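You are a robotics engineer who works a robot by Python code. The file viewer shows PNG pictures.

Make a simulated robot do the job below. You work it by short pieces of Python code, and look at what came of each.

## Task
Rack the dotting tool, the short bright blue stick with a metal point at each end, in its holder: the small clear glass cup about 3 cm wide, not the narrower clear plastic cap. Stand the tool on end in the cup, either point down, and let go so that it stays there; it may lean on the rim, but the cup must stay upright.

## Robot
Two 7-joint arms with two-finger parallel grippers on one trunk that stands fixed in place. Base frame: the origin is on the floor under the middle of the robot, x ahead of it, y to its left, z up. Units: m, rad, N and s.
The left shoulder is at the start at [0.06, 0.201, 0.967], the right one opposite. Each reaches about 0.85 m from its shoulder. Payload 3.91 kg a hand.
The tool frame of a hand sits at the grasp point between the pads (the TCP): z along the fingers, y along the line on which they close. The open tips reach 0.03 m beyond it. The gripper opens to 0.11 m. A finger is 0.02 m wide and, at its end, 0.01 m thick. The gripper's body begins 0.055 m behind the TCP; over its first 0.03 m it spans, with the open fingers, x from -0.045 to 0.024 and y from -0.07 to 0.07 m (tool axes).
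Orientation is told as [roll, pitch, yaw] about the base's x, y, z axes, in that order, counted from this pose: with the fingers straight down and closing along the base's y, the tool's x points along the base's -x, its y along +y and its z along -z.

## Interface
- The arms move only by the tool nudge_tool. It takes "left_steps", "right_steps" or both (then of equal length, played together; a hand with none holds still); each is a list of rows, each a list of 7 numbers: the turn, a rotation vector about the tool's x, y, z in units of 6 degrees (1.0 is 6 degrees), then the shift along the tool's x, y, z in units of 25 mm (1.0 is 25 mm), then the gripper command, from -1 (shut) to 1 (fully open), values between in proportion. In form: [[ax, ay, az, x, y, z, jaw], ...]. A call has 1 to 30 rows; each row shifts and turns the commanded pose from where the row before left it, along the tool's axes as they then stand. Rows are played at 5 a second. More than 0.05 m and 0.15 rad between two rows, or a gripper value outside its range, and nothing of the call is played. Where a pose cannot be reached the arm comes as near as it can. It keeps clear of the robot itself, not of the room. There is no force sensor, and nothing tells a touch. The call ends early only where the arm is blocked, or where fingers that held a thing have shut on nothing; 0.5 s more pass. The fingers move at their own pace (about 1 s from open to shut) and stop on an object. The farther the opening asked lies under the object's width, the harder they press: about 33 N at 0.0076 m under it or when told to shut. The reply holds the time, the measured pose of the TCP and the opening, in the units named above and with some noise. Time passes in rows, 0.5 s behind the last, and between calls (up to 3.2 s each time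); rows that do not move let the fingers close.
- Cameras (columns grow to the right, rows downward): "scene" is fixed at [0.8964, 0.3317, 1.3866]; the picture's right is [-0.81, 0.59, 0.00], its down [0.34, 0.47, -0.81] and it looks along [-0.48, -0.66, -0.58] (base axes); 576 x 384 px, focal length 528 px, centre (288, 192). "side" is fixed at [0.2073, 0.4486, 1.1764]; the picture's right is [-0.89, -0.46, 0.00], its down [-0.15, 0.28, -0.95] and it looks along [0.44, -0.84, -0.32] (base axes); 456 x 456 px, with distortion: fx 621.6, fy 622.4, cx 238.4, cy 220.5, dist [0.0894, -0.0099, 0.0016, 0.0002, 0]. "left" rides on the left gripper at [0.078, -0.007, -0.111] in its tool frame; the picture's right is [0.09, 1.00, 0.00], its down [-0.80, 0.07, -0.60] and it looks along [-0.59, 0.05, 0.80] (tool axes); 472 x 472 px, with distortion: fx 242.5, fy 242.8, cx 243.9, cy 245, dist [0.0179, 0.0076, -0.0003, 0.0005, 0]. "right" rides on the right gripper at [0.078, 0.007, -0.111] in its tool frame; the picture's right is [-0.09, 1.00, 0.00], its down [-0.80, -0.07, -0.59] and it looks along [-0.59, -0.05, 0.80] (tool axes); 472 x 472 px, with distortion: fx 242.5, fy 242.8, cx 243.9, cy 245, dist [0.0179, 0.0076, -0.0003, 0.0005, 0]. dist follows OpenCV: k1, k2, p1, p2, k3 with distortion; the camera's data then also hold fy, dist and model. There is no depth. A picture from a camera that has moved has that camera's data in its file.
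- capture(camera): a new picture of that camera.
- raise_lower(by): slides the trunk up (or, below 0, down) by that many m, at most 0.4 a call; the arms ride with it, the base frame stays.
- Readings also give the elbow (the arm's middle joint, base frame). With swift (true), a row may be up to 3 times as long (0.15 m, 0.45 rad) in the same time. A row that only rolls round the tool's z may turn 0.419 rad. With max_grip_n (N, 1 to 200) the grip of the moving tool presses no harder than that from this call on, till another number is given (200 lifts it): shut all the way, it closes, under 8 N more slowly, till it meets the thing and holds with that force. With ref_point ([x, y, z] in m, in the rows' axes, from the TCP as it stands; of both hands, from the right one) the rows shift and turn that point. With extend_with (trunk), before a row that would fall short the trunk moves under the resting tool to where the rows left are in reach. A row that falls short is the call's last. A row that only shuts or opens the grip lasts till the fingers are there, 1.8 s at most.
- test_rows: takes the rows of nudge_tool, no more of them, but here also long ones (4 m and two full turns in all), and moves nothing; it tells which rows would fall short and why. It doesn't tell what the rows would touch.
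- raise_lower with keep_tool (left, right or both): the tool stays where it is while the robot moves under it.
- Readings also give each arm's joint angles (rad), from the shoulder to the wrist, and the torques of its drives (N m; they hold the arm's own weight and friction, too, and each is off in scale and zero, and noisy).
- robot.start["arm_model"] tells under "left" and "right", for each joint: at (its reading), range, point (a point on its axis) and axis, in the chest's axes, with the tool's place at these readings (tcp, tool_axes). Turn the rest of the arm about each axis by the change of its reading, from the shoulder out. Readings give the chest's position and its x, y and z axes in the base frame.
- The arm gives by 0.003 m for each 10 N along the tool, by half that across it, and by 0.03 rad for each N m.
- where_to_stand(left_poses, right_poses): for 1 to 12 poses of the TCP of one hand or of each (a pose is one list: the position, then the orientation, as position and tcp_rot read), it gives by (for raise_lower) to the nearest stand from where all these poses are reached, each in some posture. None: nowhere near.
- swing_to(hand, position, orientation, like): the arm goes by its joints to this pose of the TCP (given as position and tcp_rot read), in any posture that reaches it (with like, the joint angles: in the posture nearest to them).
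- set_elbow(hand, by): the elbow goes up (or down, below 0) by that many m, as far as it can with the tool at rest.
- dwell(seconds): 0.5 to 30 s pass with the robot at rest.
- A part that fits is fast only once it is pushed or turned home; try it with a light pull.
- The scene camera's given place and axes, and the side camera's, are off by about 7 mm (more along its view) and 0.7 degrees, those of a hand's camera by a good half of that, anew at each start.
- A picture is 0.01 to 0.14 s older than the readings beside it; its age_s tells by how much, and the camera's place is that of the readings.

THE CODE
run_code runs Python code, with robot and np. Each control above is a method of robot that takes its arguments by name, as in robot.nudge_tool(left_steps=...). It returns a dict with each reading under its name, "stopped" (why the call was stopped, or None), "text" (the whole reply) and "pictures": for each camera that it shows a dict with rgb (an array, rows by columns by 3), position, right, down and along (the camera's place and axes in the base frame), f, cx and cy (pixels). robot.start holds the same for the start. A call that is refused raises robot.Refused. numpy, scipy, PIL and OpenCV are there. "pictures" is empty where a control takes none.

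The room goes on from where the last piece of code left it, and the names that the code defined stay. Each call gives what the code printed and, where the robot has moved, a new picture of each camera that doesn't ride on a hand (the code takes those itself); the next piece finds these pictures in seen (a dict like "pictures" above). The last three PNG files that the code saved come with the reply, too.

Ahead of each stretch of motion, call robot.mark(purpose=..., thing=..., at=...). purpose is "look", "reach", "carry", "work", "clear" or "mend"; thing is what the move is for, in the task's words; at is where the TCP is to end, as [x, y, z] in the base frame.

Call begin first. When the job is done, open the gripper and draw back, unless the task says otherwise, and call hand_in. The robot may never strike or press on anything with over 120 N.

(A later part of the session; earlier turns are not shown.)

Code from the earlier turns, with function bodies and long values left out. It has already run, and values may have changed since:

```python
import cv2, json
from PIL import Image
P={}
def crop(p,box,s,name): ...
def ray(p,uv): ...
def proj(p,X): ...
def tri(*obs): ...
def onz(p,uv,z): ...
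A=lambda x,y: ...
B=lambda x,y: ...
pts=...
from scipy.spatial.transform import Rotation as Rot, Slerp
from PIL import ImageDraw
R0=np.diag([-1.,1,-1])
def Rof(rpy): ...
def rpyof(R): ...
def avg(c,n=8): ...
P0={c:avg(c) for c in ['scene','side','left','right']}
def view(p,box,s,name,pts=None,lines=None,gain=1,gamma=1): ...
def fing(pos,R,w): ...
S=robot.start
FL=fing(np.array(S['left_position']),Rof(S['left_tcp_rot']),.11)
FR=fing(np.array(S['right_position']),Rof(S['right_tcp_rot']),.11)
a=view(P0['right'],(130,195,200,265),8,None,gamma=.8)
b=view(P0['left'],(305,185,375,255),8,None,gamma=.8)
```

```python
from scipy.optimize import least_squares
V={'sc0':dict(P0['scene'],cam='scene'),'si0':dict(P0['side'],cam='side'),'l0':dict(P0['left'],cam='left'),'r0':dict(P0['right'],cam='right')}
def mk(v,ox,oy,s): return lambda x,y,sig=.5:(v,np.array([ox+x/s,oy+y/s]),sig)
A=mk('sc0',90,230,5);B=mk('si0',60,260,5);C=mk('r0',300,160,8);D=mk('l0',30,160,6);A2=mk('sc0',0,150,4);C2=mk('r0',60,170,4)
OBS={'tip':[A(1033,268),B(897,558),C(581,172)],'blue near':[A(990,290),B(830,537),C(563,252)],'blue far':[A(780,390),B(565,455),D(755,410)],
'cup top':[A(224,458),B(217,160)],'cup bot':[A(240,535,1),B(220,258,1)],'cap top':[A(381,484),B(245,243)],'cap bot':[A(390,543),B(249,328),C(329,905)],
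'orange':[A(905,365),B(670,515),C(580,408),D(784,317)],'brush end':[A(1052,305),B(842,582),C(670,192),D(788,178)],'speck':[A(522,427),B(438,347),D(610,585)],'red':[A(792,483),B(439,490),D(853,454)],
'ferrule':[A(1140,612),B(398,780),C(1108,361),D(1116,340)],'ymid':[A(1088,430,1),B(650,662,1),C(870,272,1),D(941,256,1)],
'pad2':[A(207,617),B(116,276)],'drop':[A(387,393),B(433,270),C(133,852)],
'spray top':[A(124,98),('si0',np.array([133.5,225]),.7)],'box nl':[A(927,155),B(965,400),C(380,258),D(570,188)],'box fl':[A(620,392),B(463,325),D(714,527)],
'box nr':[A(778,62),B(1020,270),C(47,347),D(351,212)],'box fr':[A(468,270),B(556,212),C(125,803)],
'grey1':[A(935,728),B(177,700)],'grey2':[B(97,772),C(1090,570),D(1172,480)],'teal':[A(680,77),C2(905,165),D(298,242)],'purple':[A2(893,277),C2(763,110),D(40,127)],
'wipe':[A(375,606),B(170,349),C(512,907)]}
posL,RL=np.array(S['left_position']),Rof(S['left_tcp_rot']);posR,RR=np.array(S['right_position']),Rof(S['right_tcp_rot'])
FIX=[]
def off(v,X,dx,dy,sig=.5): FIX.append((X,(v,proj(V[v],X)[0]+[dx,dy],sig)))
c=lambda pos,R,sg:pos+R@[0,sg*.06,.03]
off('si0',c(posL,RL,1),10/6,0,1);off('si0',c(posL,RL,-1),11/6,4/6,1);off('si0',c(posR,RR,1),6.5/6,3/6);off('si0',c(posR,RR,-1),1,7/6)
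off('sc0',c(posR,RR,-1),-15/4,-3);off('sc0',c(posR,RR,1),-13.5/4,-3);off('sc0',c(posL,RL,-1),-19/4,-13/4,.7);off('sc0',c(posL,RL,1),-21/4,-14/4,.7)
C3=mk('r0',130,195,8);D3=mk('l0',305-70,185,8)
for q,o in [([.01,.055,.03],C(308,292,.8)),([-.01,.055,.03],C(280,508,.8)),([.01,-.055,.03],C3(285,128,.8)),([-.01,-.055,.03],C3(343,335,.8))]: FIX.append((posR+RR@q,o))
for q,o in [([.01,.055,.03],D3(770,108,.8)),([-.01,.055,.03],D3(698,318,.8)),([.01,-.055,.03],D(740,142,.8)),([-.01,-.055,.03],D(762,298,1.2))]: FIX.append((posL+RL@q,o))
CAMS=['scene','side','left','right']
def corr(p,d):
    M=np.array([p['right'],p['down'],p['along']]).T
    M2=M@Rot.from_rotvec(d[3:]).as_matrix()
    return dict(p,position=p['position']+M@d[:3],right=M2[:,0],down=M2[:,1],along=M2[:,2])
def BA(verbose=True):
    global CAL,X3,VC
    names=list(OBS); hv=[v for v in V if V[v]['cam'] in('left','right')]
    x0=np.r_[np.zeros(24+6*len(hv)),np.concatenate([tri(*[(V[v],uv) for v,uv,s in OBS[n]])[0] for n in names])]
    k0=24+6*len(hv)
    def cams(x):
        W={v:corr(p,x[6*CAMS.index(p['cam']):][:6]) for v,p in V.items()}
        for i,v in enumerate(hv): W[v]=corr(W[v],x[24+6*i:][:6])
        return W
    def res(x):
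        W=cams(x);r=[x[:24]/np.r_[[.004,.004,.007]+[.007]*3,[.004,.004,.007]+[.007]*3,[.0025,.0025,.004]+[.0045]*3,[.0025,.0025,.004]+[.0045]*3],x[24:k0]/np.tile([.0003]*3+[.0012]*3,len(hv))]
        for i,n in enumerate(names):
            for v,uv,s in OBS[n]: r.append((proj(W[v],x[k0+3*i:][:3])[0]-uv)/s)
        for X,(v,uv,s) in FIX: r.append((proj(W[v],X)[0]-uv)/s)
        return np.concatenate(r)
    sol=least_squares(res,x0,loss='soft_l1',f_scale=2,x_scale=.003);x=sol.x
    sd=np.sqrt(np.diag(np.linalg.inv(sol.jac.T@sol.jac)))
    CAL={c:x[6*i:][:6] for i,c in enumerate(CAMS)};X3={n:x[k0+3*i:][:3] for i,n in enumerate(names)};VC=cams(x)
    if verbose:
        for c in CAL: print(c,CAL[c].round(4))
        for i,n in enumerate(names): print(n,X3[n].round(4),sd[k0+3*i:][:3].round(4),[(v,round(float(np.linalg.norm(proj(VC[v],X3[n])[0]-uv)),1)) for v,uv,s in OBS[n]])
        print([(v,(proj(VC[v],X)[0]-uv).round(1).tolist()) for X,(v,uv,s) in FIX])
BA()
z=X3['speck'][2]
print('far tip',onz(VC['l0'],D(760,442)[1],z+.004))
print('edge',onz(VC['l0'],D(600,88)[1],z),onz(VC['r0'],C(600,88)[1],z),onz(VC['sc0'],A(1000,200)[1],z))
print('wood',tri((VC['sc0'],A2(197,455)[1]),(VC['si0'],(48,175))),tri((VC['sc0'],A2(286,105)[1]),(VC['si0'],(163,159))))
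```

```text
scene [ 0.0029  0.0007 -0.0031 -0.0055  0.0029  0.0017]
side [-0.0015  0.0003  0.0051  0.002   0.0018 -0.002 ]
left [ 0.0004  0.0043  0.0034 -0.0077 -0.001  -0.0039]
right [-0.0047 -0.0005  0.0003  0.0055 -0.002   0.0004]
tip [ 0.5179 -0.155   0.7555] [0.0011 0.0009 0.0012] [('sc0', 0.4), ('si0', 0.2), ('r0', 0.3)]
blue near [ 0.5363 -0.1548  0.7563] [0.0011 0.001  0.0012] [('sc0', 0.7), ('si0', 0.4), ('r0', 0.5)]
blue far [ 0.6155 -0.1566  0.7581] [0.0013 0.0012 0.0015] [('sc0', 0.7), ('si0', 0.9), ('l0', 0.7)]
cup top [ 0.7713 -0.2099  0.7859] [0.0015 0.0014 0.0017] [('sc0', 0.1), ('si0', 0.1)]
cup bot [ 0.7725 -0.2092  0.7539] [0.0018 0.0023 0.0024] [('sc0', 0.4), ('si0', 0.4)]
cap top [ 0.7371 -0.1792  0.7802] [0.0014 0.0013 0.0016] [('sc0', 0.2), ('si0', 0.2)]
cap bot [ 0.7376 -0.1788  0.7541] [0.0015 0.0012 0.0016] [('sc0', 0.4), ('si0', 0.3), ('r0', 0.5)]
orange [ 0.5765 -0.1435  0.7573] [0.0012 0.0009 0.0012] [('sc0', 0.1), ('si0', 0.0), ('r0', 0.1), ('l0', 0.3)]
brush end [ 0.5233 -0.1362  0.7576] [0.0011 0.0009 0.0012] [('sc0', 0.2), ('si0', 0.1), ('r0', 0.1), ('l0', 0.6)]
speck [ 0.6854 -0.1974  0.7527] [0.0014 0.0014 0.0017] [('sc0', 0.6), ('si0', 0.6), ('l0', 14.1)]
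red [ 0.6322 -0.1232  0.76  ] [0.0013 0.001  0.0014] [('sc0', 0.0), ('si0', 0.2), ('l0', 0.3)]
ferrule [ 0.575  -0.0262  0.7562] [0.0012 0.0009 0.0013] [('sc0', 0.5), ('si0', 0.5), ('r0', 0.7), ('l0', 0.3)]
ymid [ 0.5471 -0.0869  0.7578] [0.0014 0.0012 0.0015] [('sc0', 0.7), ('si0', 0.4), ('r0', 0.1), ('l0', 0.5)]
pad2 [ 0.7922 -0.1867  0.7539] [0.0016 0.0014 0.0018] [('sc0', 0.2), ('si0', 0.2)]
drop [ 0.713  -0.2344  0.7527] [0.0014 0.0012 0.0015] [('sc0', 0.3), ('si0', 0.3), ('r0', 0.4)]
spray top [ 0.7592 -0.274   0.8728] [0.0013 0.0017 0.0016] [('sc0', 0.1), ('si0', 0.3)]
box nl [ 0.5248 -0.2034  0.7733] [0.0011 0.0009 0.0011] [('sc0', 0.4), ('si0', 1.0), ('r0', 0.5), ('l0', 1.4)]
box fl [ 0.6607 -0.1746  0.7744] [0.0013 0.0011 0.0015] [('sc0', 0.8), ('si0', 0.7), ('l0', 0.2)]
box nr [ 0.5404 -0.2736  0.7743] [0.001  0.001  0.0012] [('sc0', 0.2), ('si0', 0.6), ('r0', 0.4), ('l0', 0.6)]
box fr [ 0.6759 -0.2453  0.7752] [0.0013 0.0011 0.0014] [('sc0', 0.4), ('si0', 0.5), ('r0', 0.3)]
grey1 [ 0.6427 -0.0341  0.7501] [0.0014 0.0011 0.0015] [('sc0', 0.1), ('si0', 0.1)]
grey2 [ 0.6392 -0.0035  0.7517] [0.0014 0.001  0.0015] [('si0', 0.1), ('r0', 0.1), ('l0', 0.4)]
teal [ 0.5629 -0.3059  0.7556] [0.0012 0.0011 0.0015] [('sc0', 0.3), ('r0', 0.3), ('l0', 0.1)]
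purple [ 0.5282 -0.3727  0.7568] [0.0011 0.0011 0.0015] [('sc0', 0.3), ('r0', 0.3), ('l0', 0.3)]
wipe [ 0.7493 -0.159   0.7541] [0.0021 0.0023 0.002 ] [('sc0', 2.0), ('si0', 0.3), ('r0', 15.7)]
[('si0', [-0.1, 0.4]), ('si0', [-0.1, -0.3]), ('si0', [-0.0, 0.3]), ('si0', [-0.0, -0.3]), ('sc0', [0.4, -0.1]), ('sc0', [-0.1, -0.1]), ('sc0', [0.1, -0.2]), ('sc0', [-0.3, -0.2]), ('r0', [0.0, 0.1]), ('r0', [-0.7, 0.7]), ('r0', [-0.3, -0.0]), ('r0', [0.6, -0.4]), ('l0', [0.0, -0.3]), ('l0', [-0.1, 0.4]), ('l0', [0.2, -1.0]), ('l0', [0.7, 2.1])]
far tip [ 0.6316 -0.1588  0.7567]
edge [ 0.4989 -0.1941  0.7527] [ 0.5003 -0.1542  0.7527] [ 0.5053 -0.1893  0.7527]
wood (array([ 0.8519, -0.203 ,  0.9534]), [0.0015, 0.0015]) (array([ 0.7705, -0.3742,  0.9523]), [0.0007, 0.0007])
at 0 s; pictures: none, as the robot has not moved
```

```python
OBS['speck']=OBS['speck'][:2];OBS['wipe']=OBS['wipe'][:2];BA(False)
for n in ['tip','blue near','blue far','cup top','speck','drop','grey2']: print(n,X3[n].round(4))
Rz=lambda a:Rot.from_euler('z',a,degrees=True).as_matrix()
Ry=lambda a:Rot.from_euler('y',a,degrees=True).as_matrix()
Rx=lambda a:Rot.from_euler('x',a,degrees=True).as_matrix()
jaw=lambda w:float(np.clip(w/.055-1,-1,1))
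def rows_of(p,R,path):
    rows=[]
    for q,Q,j in path:
        rows.append([*(Rot.from_matrix(R.T@Q).as_rotvec()/np.radians(6)),*(R.T@(q-p)/.025),j]);p,R=q,Q
    return [[float(x) for x in r] for r in rows]
def bez(P_,t):
    P_=[np.array(p,float) for p in P_]
    while len(P_)>1: P_=[(1-t)*a+t*b for a,b in zip(P_,P_[1:])]
    return P_[0]
ease=lambda t:.5-.5*np.cos(np.pi*np.clip(t,0,1))
def slerp(Ra,Rb,t): return Ra@Rot.from_rotvec(t*Rot.from_matrix(Ra.T@Rb).as_rotvec()).as_matrix()
Rg=Rz(-1.3)@Ry(-45)@R0
print(Rg.round(3),rpyof(Rg))
pg=np.array([.550,-.155,.753])-Rg@[.01,0,.03]
pre=pg+[-.015,0,.09]
path=[(bez([posR,[.46,-.2,1.0],pre],ease(i/14)),slerp(RR,Rg,ease(i/14)),jaw(.11+(.026-.11)*ease(i/12))) for i in range(1,15)]
for sg in (1,-1):
    pc=np.array([.757,-.21,.92])
    pp=path+[(pg,Rg,0),(pg+[0,0,.08],Rg,0)]+[(bez([pg+[0,0,.08],pc],i/6),Rg@Rz(sg*30*i),0) for i in range(1,7)]+[(pc-[0,0,.055],Rg@Rz(180),0)]
    r=robot.test_rows(right_steps=rows_of(posR,RR,pp));print(sg,r)
print(robot.where_to_stand(right_poses=[[*pg,*rpyof(Rg)],[*pc,*rpyof(Rg@Rz(180))]]))
```

```text
tip [ 0.5178 -0.155   0.7555]
blue near [ 0.5362 -0.1548  0.7563]
blue far [ 0.6155 -0.1569  0.758 ]
cup top [ 0.7714 -0.2103  0.7857]
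speck [ 0.6849 -0.1969  0.7523]
drop [ 0.7129 -0.2344  0.7527]
grey2 [ 0.639  -0.0035  0.7518]
[[-0.707  0.023  0.707]
 [ 0.016  1.    -0.016]
 [-0.707  0.    -0.707]] [ 0.         -0.78539816 -0.02268928]
1 {'stopped': None, 'text': 'every row is in reach', 'every row is in reach': '', 'pictures': {}}
-1 {'stopped': None, 'text': 'every row is in reach', 'every row is in reach': '', 'pictures': {}}
{'stopped': None, 'text': 'by: 0.1', 'by': 0.1, 'pictures': {}}
at 0 s; pictures: scene, side
```

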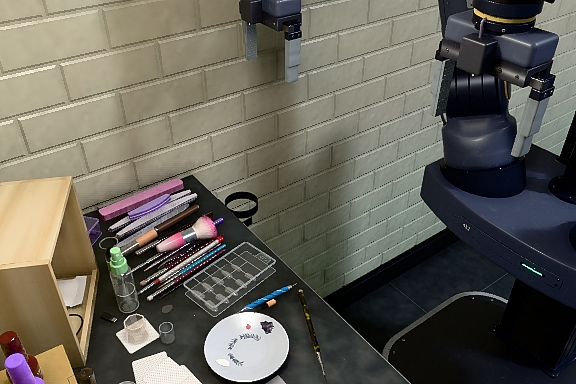

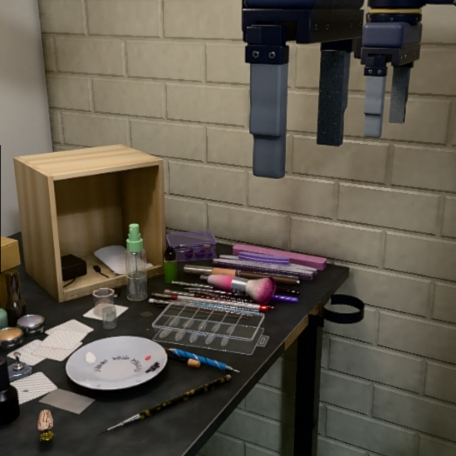

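```python
AM=S['arm_model']['right'];CH=np.array(S['chest position']);CA=np.array(S['chest axes']).T
def fk(q,ch=None):
    ch=CH if ch is None else ch
    R=np.eye(3);t=np.zeros(3);pts=[];axs=[]
    for i in range(7):
        a=np.array(AM['axis'][i]);p=np.array(AM['point'][i])
        pts.append(ch+CA@(R@p+t));axs.append(CA@R@a)
        Q=Rot.from_rotvec(a*(q[i]-AM['at'][i])).as_matrix()
        t=t+R@(p-Q@p);R=R@Q
    return ch+CA@(R@AM['tcp']+t),CA@R@np.array(AM['tool_axes']).T,np.array(pts),np.array(axs)
RG=np.array(AM['range'])
def ik(q,p,R,ch=None):
    q=np.array(q,float)
    for it in range(200):
        x,Q,pts,axs=fk(q,ch);e=np.r_[p-x,.3*Rot.from_matrix(R@Q.T).as_rotvec()]
        n=np.linalg.norm(e)
        if n<1e-4:break
        e*=min(1,.01/n)
        J=np.r_[np.cross(axs,x-pts).T,.3*axs.T]
        q=np.clip(q+J.T@np.linalg.solve(J@J.T+1e-5*np.eye(6),e),RG[:,0],RG[:,1])
    return q,n
q=np.array(S['right_joint angles'])
for p,R,j in pp:
    q,n=ik(q,p,R);print(p.round(3),q.round(2),round(n,4),fk(q)[2][3].round(2),fk(q)[2][5].round(2))
print(robot.where_to_stand(right_poses=[[*pg,*rpyof(Rg)]])['text'],robot.where_to_stand(right_poses=[[*pc,*rpyof(Rg@Rz(180))]])['text'])
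```

```text
[ 0.415 -0.365  1.06 ] [-0.49  0.18 -0.76  1.43 -0.22  1.48 -0.25] 0.0 [ 0.11 -0.29  1.29] [ 0.41 -0.37  1.26]
[ 0.418 -0.353  1.055] [-0.52  0.16 -0.75  1.48 -0.23  1.44 -0.21] 0.0001 [ 0.11 -0.29  1.29] [ 0.41 -0.35  1.26]
[ 0.424 -0.334  1.047] [-0.56  0.14 -0.73  1.54 -0.24  1.36 -0.14] 0.0001 [ 0.1  -0.29  1.29] [ 0.41 -0.33  1.25]
[ 0.432 -0.31   1.036] [-0.61  0.12 -0.71  1.62 -0.26  1.26 -0.05] 0.0 [ 0.09 -0.29  1.29] [ 0.4  -0.31  1.24]
[ 0.441 -0.284  1.021] [-0.65  0.12 -0.68  1.7  -0.29  1.12  0.04] 0.0 [ 0.09 -0.29  1.29] [ 0.4  -0.28  1.22]
[ 0.452 -0.257  1.003] [-0.69  0.13 -0.67  1.79 -0.33  0.97  0.14] 0.0 [ 0.09 -0.29  1.29] [ 0.39 -0.26  1.2 ]
[ 0.464 -0.231  0.983] [-0.72  0.17 -0.66  1.87 -0.37  0.79  0.25] 0.0 [ 0.1  -0.28  1.29] [ 0.39 -0.23  1.17]
[ 0.476 -0.209  0.961] [-0.75  0.22 -0.67  1.95 -0.43  0.6   0.36] 0.0 [ 0.11 -0.27  1.29] [ 0.38 -0.21  1.14]
[ 0.488 -0.19   0.939] [-0.79  0.31 -0.71  2.01 -0.51  0.41  0.49] 0.0 [ 0.13 -0.24  1.3 ] [ 0.38 -0.19  1.11]
[ 0.498 -0.176  0.917] [-0.86  0.42 -0.79  2.05 -0.57  0.22  0.62] 0.0 [ 0.15 -0.21  1.29] [ 0.38 -0.17  1.08]
[ 0.508 -0.166  0.899] [-0.92  0.55 -0.89  2.08 -0.57  0.05  0.7 ] 0.0 [ 0.17 -0.17  1.29] [ 0.38 -0.16  1.06]
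[ 0.515 -0.159  0.884] [-0.95  0.66 -0.95  2.1  -0.54 -0.09  0.74] 0.0 [ 0.18 -0.13  1.28] [ 0.38 -0.16  1.03]
[ 0.519 -0.156  0.875] [-0.97  0.73 -0.98  2.1  -0.5  -0.17  0.76] 0.0001 [ 0.19 -0.11  1.27] [ 0.38 -0.15  1.02]
[ 0.521 -0.155  0.871] [-0.97  0.76 -0.99  2.1  -0.49 -0.2   0.76] 0.0 [ 0.19 -0.11  1.26] [ 0.38 -0.15  1.02]
[ 0.536 -0.155  0.781] [-0.82  1.08 -0.92  2.06 -0.36 -0.46  0.79] 0.0 [ 0.26 -0.05  1.19] [ 0.39 -0.15  0.93]
[ 0.536 -0.155  0.861] [-0.91  0.8  -0.95  2.06 -0.5  -0.21  0.78] 0.0 [ 0.21 -0.1   1.25] [ 0.39 -0.15  1.01]
[ 0.573 -0.164  0.871] [-0.81  0.8  -0.9   1.92 -0.82 -0.15  0.54] 0.0 [ 0.23 -0.12  1.25] [ 0.43 -0.16  1.02]
[ 0.61  -0.173  0.881] [-0.63  0.74 -0.71  1.78 -1.21 -0.02  0.29] 0.0 [ 0.25 -0.16  1.25] [ 0.46 -0.17  1.03]
[ 0.646 -0.182  0.891] [-0.26  0.68 -0.23  1.63 -1.27  0.23 -0.38] 0.0 [ 0.27 -0.24  1.23] [ 0.5  -0.18  1.04]
[ 0.683 -0.192  0.9  ] [-0.05  0.73  0.04  1.46 -1.2   0.37 -1.12] 0.0 [ 0.29 -0.28  1.21] [ 0.54 -0.19  1.05]
[ 0.72  -0.201  0.91 ] [ 0.07  0.82  0.24  1.28 -1.16  0.49 -1.81] 0.0 [ 0.31 -0.3   1.18] [ 0.58 -0.2   1.06]
[ 0.757 -0.21   0.92 ] [ 0.14  0.93  0.4   1.06 -1.15  0.61 -2.5 ] 0.0 [ 0.33 -0.31  1.14] [ 0.61 -0.21  1.06]
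[ 0.757 -0.21   0.865] [ 0.14  0.99  0.32  1.11 -1.23  0.49 -2.38] 0.0 [ 0.34 -0.3   1.13] [ 0.61 -0.21  1.01]
by: 0.0 by: 0.1
at 0 s; pictures: scene, side
```

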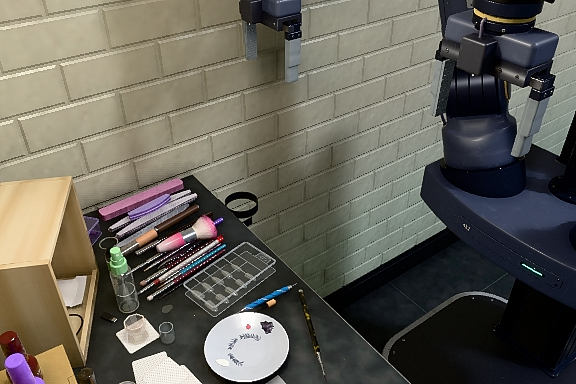

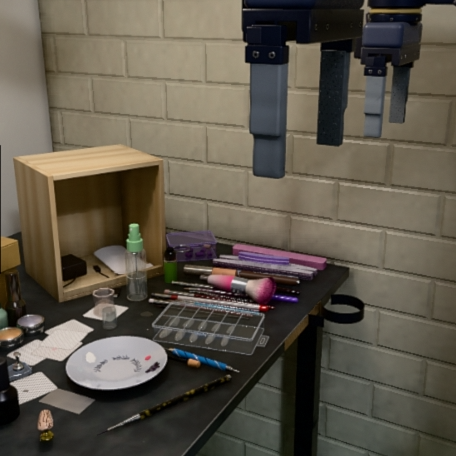

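```python
pre=pg+[-.012,0,.05]
N=16
path=[(bez([posR,[.45,-.28,.97],pre+[-.015,0,.06],pre],ease(i/N)),slerp(RR,Rg,ease(i/(N-1))),jaw(.11+(.026-.11)*ease(i/12))) for i in range(1,N+1)]
rows=rows_of(posR,RR,path)
print(np.abs(np.array(rows)).max(0)); t=robot.test_rows(right_steps=rows)['text'];print(t)
def state(r):
    global pos,Rm
    pos,Rm=np.array(r['right_position']),Rof(r['right_tcp_rot'])
    print({k:r[k] for k in r if k.startswith('right') or k in('stopped','time','chest position')})
def snap(i):
    for k,c in (('r','right'),('sc','scene'),('si','side'),('l','left')):
        p=dict(robot.capture(camera=c)['pictures'][c],cam=c);PIC[k+str(i)]=p;VC[k+str(i)]=corr(p,CAL[c])
PIC={}
if t=='every row is in reach':
    robot.mark(purpose='reach',thing='dotting tool',at=[float(x) for x in pg])
    r1=robot.nudge_tool(right_steps=rows);state(r1);print(pre,rpyof(Rg))
    snap(1)
    F=fing(pos,Rm,r1['right_gripper_width']);pts=list(X3.values())
    view(VC['r1'],(130,120,350,300),6,'a.png',pts=pts,lines=F)
    view(VC['sc1'],(200,180,380,340),6,'b.png',pts=pts,lines=F)
    view(VC['si1'],(140,240,320,400),6,'c.png',pts=pts,lines=F)
```

```text
[0.00925396 0.78692041 0.02243616 0.27909303 1.06983124 1.03167132
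 0.97397972]
every row is in reach
{'stopped': None, 'time': 4.2, 'right_position': [0.5221, -0.1555, 0.831], 'right_tcp_rot': [-0.004, -0.782, -0.017], 'right_gripper_width': 0.0246, 'right_joint angles': [-0.869, 0.848, -0.899, 2.112, -0.278, -0.305, 0.581], 'right_joint torques': [-4.95, -10.74, -2.27, -3.57, 0.07, -0.8, -0.08], 'right_elbow': [0.2258, -0.0957, 1.2419], "right joints allow a turn about the tool's z of": [5.411, -5.061], 'chest position': [0.0017, 0.0, 0.9666]}
[ 0.5238615  -0.15467915  0.83128427] [ 0.         -0.78539816 -0.02268928]
at 4 s; pictures: scene, side, a.png, b.png, c.png
```

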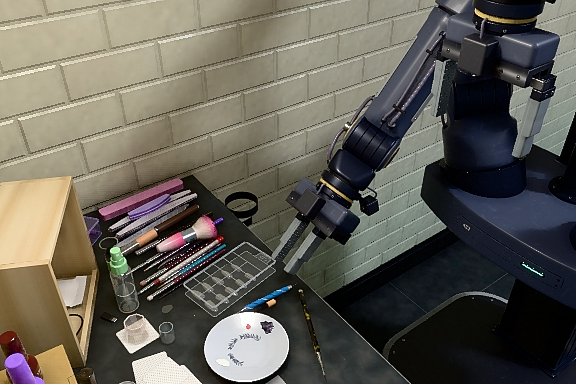

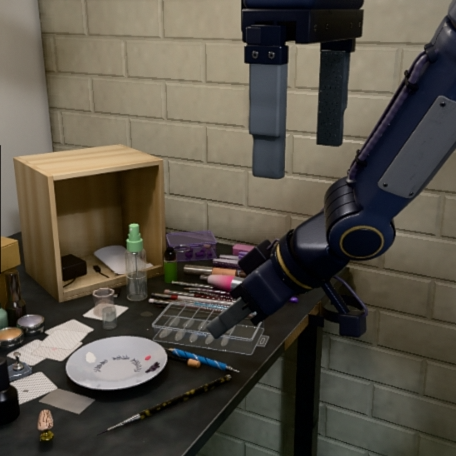

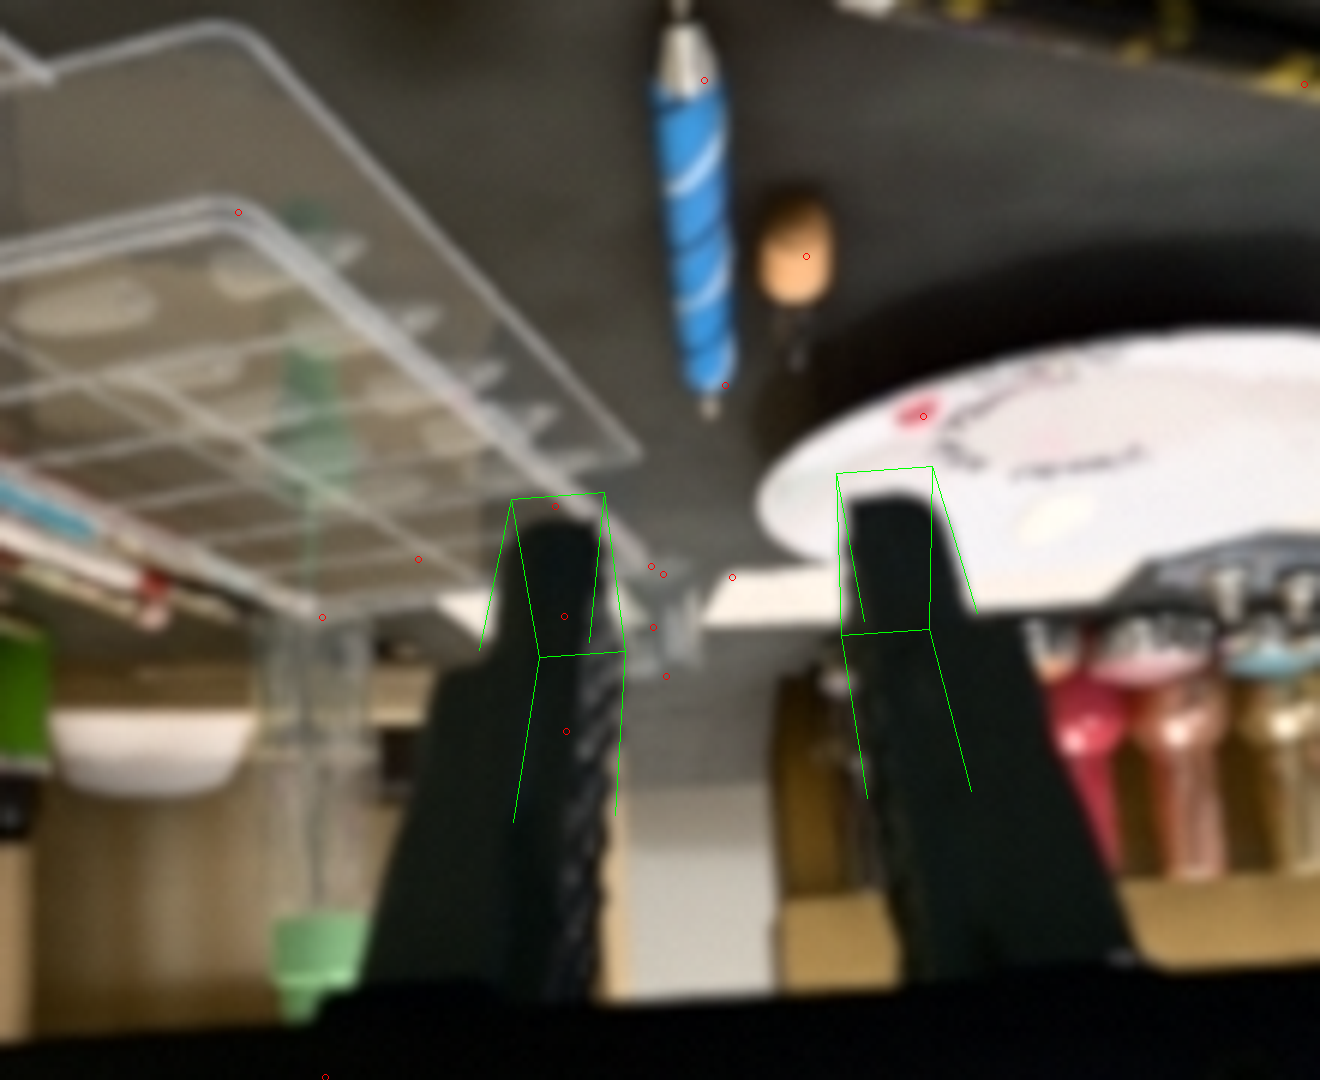

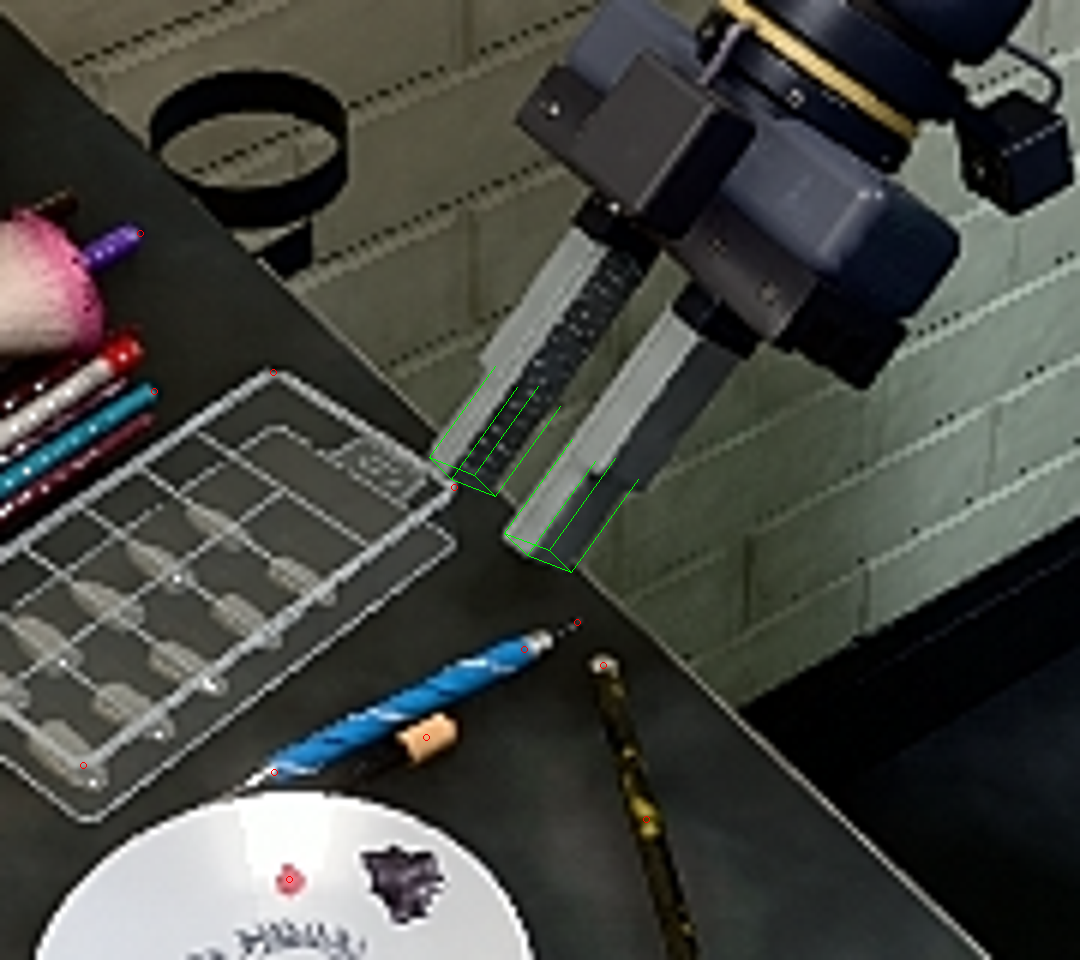

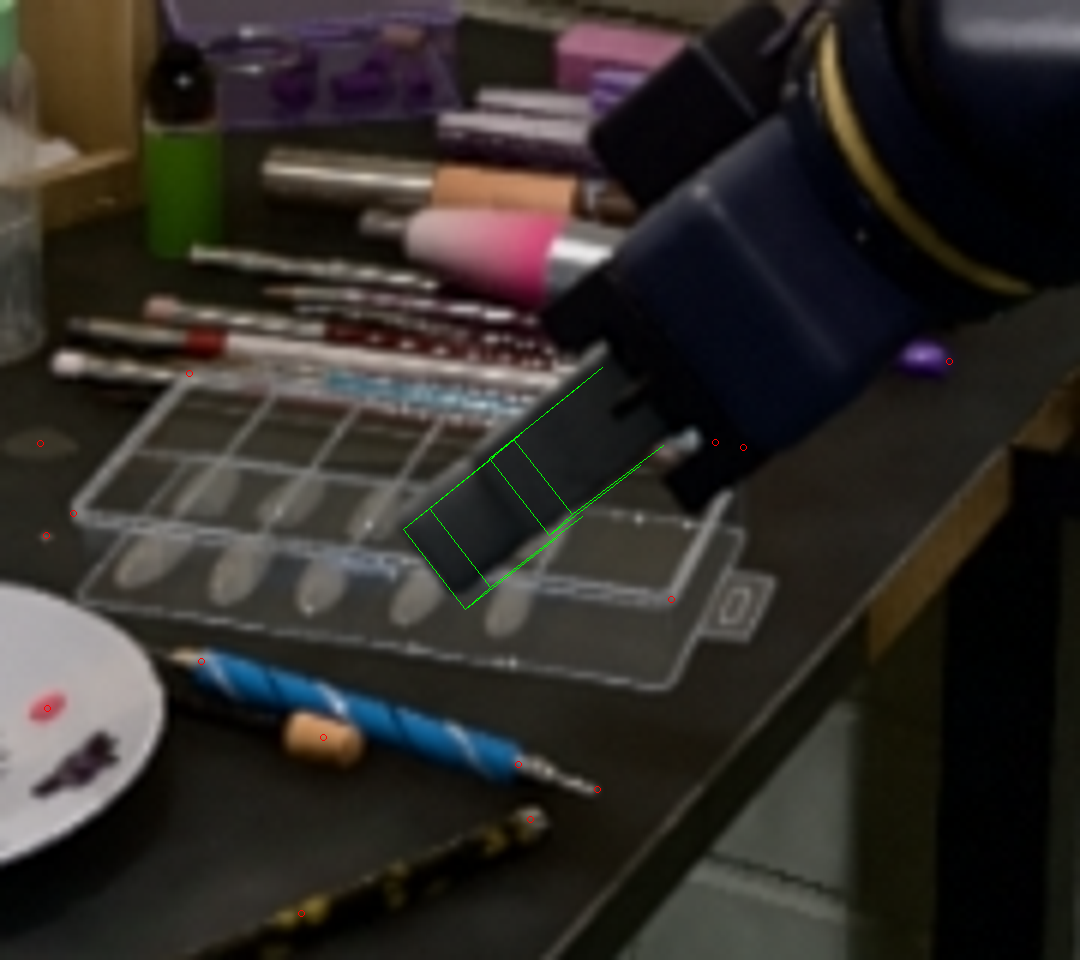

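```python
snap(2)
print(PIC['r1']['position'],PIC['r2']['position'],PIC['r1']['along'],PIC['r2']['along'])
ims=[view(VC[k],(235,275,310,320),8,None) for k in('sc0','sc1','sc2')];ims2=[view(VC[k],(165,338,240,383),8,None) for k in('si0','si1','si2')]
Image.fromarray(np.hstack([np.vstack(ims),np.vstack(ims2)])).save('a.png')
view(VC['r2'],(190,85,320,235),8,'b.png',gamma=.8)
view(VC['r2'],(0,0,472,330),3,'c.png',gamma=.8)
```

```text
[ 0.3882 -0.1455  0.8557] [ 0.3882 -0.1455  0.8557] [ 0.9855 -0.0729 -0.1538] [ 0.9855 -0.0729 -0.1538]
at 4 s; pictures: a.png, b.png, c.png
```

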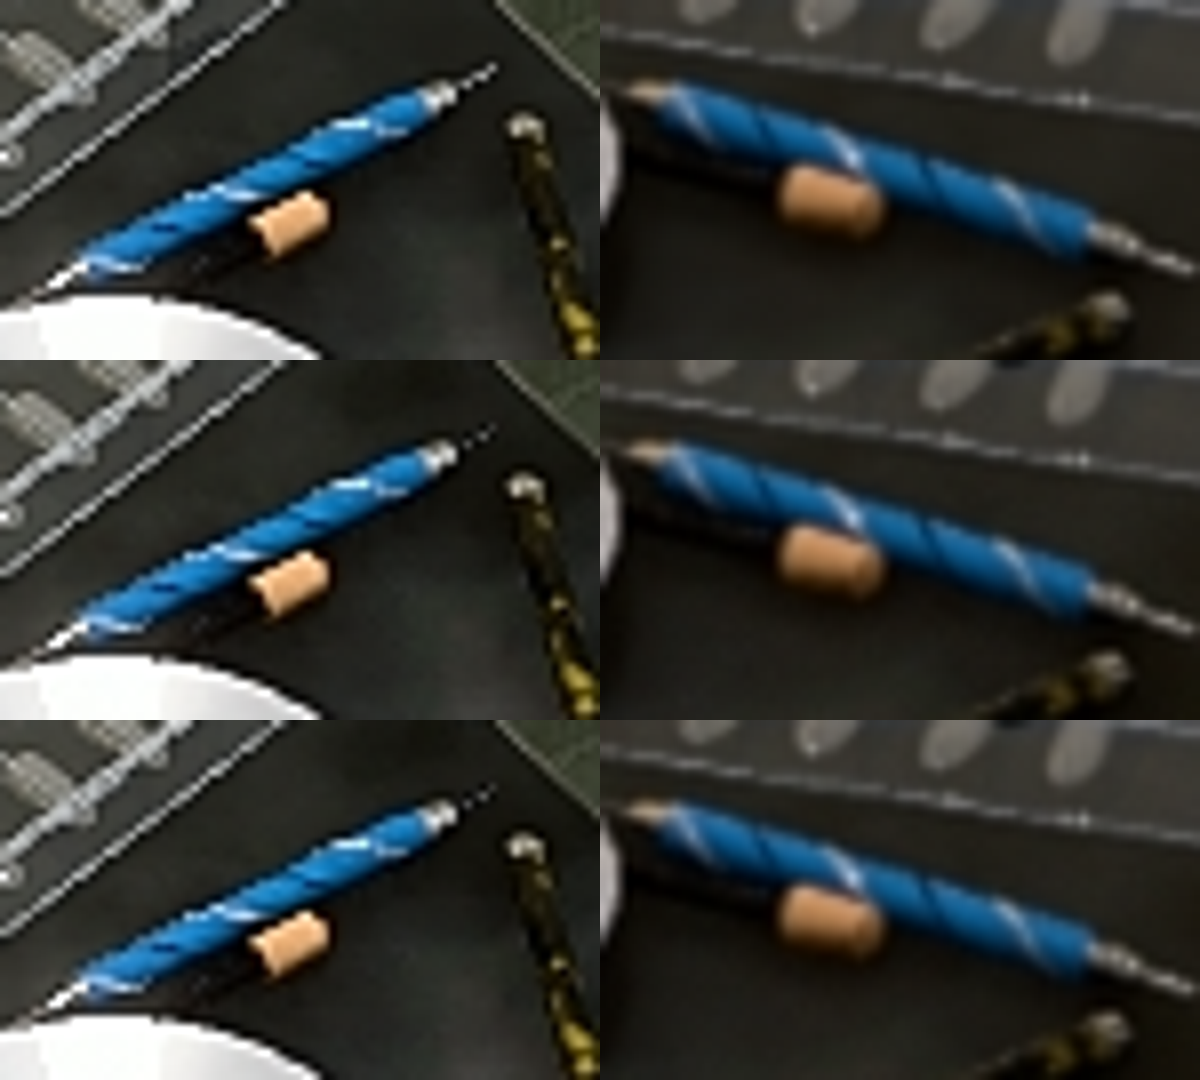

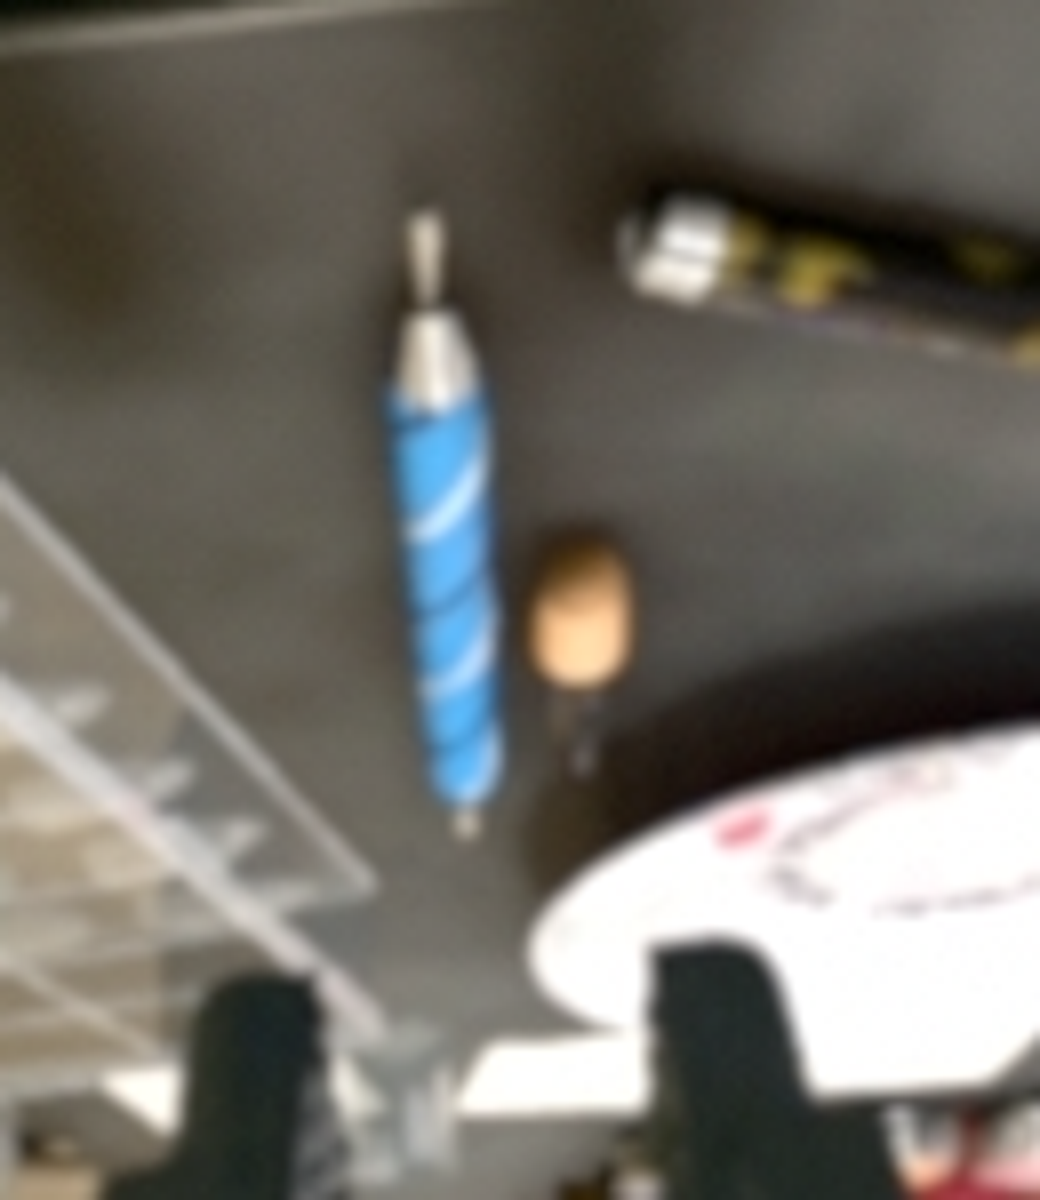

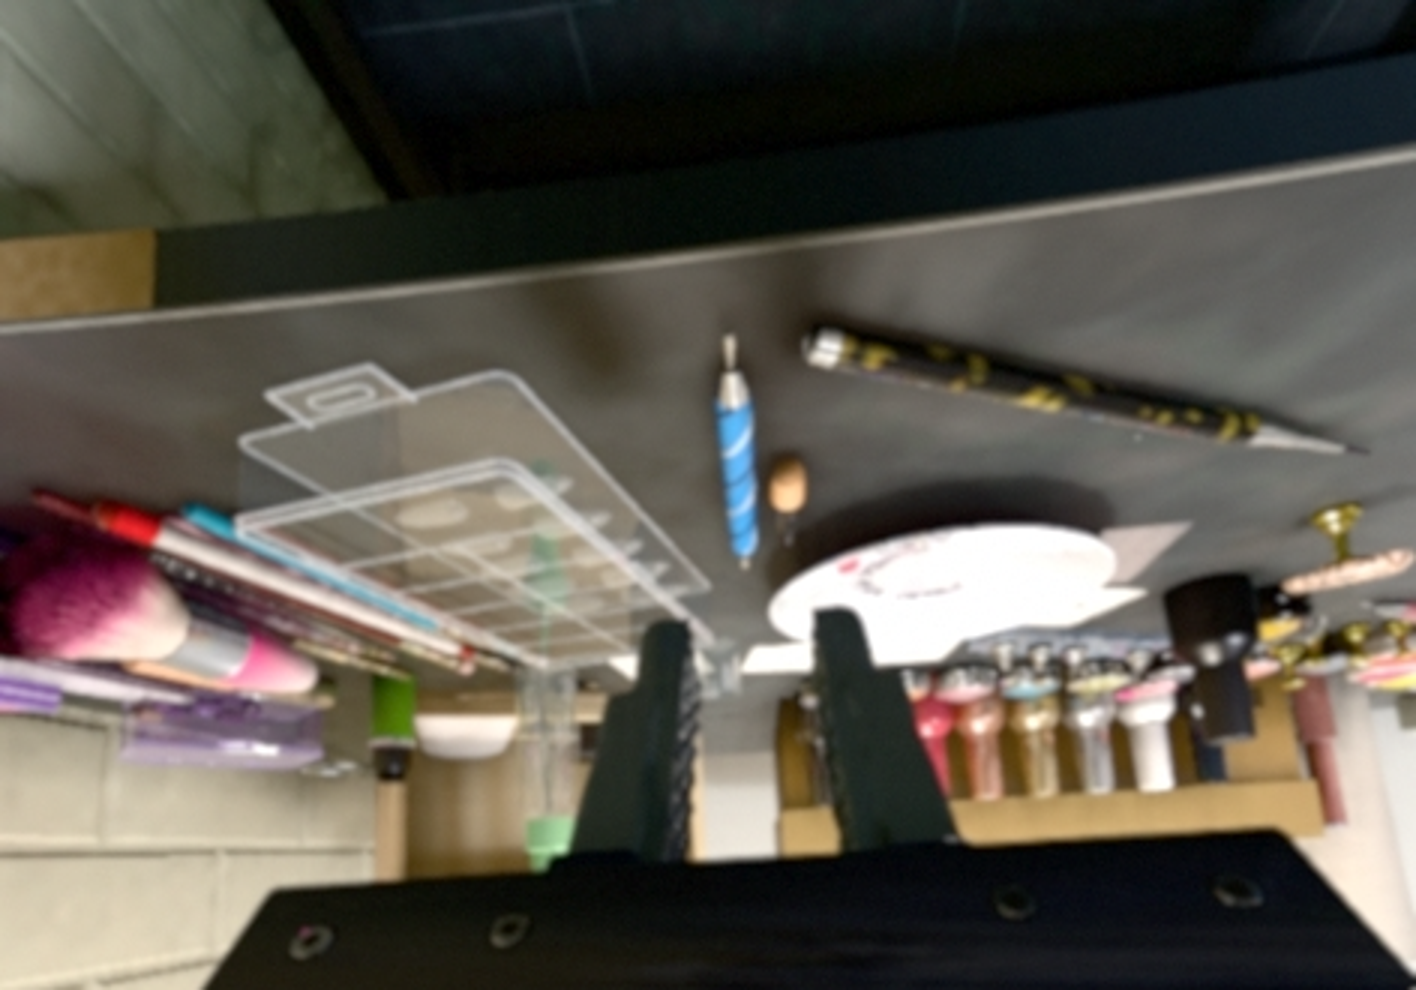

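```python
def camrel(h):
    s=1 if h=='right' else -1;a=np.radians(36.48)
    M=Rz(5*s)@np.array([[0,1,0],[-np.cos(a),0,-np.sin(a)],[-np.sin(a),0,np.cos(a)]]).T
    return np.array([.078,.0068*s,-.111]),M
def tcp_of(p):
    t,M=camrel(p['cam']);R=Rot.from_matrix(np.array([p['right'],p['down'],p['along']]).T@M.T).as_matrix()
    return p['position']-R@t,R
for p in (V['l0'],V['r0'],PIC['r1'],PIC['l1']): a,b=tcp_of(p);print(a.round(4),rpyof(b).round(4))
print('fk',fk(S['right_joint angles'])[0],fk(r1['right_joint angles'],np.array(r1['chest position']))[0])
V['r1']=PIC['r1']
pL,RL2=tcp_of(V['l0']);pR,RR2=tcp_of(V['r0']);p1,R1=tcp_of(V['r1'])
if 'FIX0' not in globals(): FIX0=list(FIX)
FIX=[]
for X,o in FIX0:
    FIX.append((pL+RL2@RL.T@(X-posL),o) if X[1]>-.15 else (pR+RR2@RR.T@(X-posR),o))
E=mk('r1',190,85,8);E2=mk('r1',0,0,3);A3=mk('sc0',235,275,8);B3=mk('si0',165-75,338,8)
OBS['tip']=[A3(494,68),B3(1188,268),C(581,172),E(424,222)]
OBS['blue near']=[A3(424,100),B3(1088,231),C(563,252),E(438,390,.8)]
OBS['blue far']=[A3(88,268),B3(668,101),D(755,408),E(464,778,1)]
OBS['far tip']=[D(760,442,1),E(467,835,1)]
for n,o in {'orange':E(583,615,1),'brush end':E(678,248,1.5),'red':E(743,828),'ferrule':E2(1258,433,1),'box nl':E2(508,466,1),'box nr':E2(238,523,1),'box fr':E2(545,665,1),'grey2':E2(1194,522,1),'teal':E2(188,513,1.5)}.items():
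    OBS[n]=[q for q in OBS[n] if q[0]!='r1']+[o]
OBS['boxb nl']=[A(928,202),B(960,472),E2(507,373,1)];OBS['boxb fl']=[A(622,433),B(467,402),E2(710,587,1)]
OBS['edge']=[mk('si0',140,240,6)(866,618),E2(155,312,1),C(92,136,1),D(410,75,1)]
FIX+=[(p1+R1@[.01,-.0125,.03],E(312,975,1)),(p1+R1@[.01,.0125,.03],E(648,943,1))]
BA()
F=fing(p1,R1,.025);pts=list(X3.values())
VC['sc1']=corr(PIC['sc1'],CAL['scene']);VC['si1']=corr(PIC['si1'],CAL['side'])
view(VC['r1'],(170,85,330,270),6,'a.png',pts=pts,lines=F,gamma=.7)
a=view(VC['sc1'],(235,230,315,320),8,None,pts=pts,lines=F,gamma=.7);b=view(VC['si1'],(165,300,255,390),8,None,pts=pts,lines=F,gamma=.6)
Image.fromarray(np.hstack([a,b])).save('b.png')
```

```text
[0.3765 0.0185 1.1015] [-0.0015  0.0005 -0.0002]
[ 0.4123 -0.3693  1.0605] [ 0.0011 -0.0003 -0.0007]
[ 0.5216 -0.1552  0.8318] [-0.0052 -0.7812 -0.0171]
[0.376  0.0176 1.1028] [-0.001   0.0024 -0.0002]
fk [ 0.41170262 -0.36832386  1.0615014 ] [ 0.52163791 -0.15421106  0.83166902]
scene [ 0.0015  0.0014 -0.0038 -0.0054  0.0055  0.0022]
side [-0.002   0.0011  0.0042  0.0012  0.0038 -0.0042]
left [ 0.0014  0.0035  0.0036 -0.0063 -0.0034 -0.0028]
right [-0.0039 -0.0019  0.0001  0.0069 -0.0049  0.0001]
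tip [ 0.5169 -0.1553  0.7538] [0.0009 0.0005 0.0007] [('sc0', 0.7), ('si0', 0.7), ('r0', 0.3), ('r1', 0.1)]
blue near [ 0.5349 -0.1557  0.7551] [0.001  0.0006 0.0007] [('sc0', 0.8), ('si0', 0.6), ('r0', 0.3), ('r1', 0.4)]
blue far [ 0.6144 -0.1586  0.7549] [0.0011 0.0008 0.0009] [('sc0', 0.6), ('si0', 0.6), ('l0', 0.5), ('r1', 1.1)]
cup top [ 0.7707 -0.2112  0.7834] [0.0013 0.0012 0.0012] [('sc0', 0.0), ('si0', 0.0)]
cup bot [ 0.7717 -0.2104  0.7512] [0.0017 0.0022 0.002 ] [('sc0', 0.4), ('si0', 0.3)]
cap top [ 0.7364 -0.1802  0.7778] [0.0013 0.0012 0.0011] [('sc0', 0.2), ('si0', 0.1)]
cap bot [ 0.7367 -0.1797  0.7517] [0.0013 0.001  0.001 ] [('sc0', 0.5), ('si0', 0.3), ('r0', 0.7)]
orange [ 0.5753 -0.1441  0.7552] [0.001  0.0006 0.0007] [('sc0', 0.1), ('si0', 0.1), ('r0', 0.2), ('l0', 0.1), ('r1', 0.4)]
brush end [ 0.522  -0.1366  0.7555] [0.0009 0.0006 0.0008] [('sc0', 0.2), ('si0', 0.4), ('r0', 0.3), ('l0', 0.3), ('r1', 1.6)]
speck [ 0.6839 -0.1976  0.7501] [0.0012 0.0012 0.0011] [('sc0', 0.1), ('si0', 0.1)]
red [ 0.6313 -0.1242  0.7574] [0.0011 0.0006 0.0007] [('sc0', 0.2), ('si0', 0.3), ('l0', 0.1), ('r1', 0.2)]
ferrule [ 0.5737 -0.026   0.7545] [0.001  0.0007 0.0008] [('sc0', 0.9), ('si0', 0.5), ('r0', 0.6), ('l0', 0.1), ('r1', 2.2)]
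ymid [ 0.5459 -0.0873  0.7559] [0.0012 0.001  0.0013] [('sc0', 0.5), ('si0', 0.3), ('r0', 0.1), ('l0', 0.3)]
pad2 [ 0.7916 -0.1881  0.7512] [0.0014 0.0012 0.0012] [('sc0', 0.2), ('si0', 0.2)]
drop [ 0.712  -0.2352  0.7505] [0.0012 0.001  0.001 ] [('sc0', 0.2), ('si0', 0.2), ('r0', 0.3)]
spray top [ 0.7585 -0.2752  0.8708] [0.0012 0.0015 0.0013] [('sc0', 0.2), ('si0', 0.5)]
box nl [ 0.5236 -0.2034  0.7718] [0.0009 0.0006 0.0007] [('sc0', 0.5), ('si0', 1.4), ('r0', 0.4), ('l0', 1.0), ('r1', 0.6)]
box fl [ 0.6598 -0.1755  0.7723] [0.0011 0.001  0.0011] [('sc0', 0.9), ('si0', 0.6), ('l0', 0.1)]
box nr [ 0.539  -0.2742  0.7719] [0.0009 0.0007 0.0009] [('sc0', 0.1), ('si0', 1.1), ('r0', 0.1), ('l0', 0.1), ('r1', 1.9)]
box fr [ 0.6747 -0.2465  0.7727] [0.0011 0.0009 0.0009] [('sc0', 0.4), ('si0', 0.6), ('r0', 0.2), ('r1', 1.3)]
grey1 [ 0.6419 -0.0347  0.7477] [0.0012 0.0009 0.001 ] [('sc0', 0.2), ('si0', 0.2)]
grey2 [ 0.6387 -0.0043  0.7493] [0.0012 0.0008 0.0009] [('si0', 0.1), ('r0', 0.3), ('l0', 0.4), ('r1', 1.6)]
teal [ 0.5615 -0.3065  0.7541] [0.001  0.0008 0.001 ] [('sc0', 0.3), ('r0', 0.2), ('l0', 0.1), ('r1', 0.1)]
purple [ 0.5265 -0.3734  0.7555] [0.001  0.001  0.0013] [('sc0', 0.5), ('r0', 0.4), ('l0', 0.6)]
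wipe [ 0.7506 -0.1631  0.7498] [0.0013 0.0012 0.0012] [('sc0', 0.2), ('si0', 0.2)]
far tip [ 0.6309 -0.1601  0.7549] [0.0039 0.0011 0.0021] [('l0', 0.2), ('r1', 0.1)]
boxb nl [ 0.5236 -0.2034  0.7507] [0.001  0.0008 0.0008] [('sc0', 0.4), ('si0', 0.6), ('r1', 0.7)]
boxb fl [ 0.6598 -0.1767  0.7496] [0.0012 0.0009 0.0009] [('sc0', 0.5), ('si0', 0.3), ('r1', 0.8)]
edge [ 0.5017 -0.2604  0.7467] [0.0012 0.0012 0.0014] [('si0', 1.3), ('r1', 2.5), ('r0', 0.8), ('l0', 1.8)]
[('si0', [0.1, 0.2]), ('si0', [-0.4, -0.3]), ('si0', [0.0, 0.1]), ('si0', [0.0, -0.3]), ('sc0', [0.6, -0.0]), ('sc0', [0.0, -0.2]), ('sc0', [0.0, 0.0]), ('sc0', [-0.4, -0.3]), ('r0', [0.1, 0.4]), ('r0', [-0.6, 1.0]), ('r0', [-0.3, -0.1]), ('r0', [0.5, -0.4]), ('l0', [-0.0, -0.5]), ('l0', [-0.0, 0.3]), ('l0', [0.2, -0.6]), ('l0', [0.8, 2.5]), ('r1', [1.3, -1.1]), ('r1', [-1.5, -0.3])]
at 4 s; pictures: a.png, b.png
```

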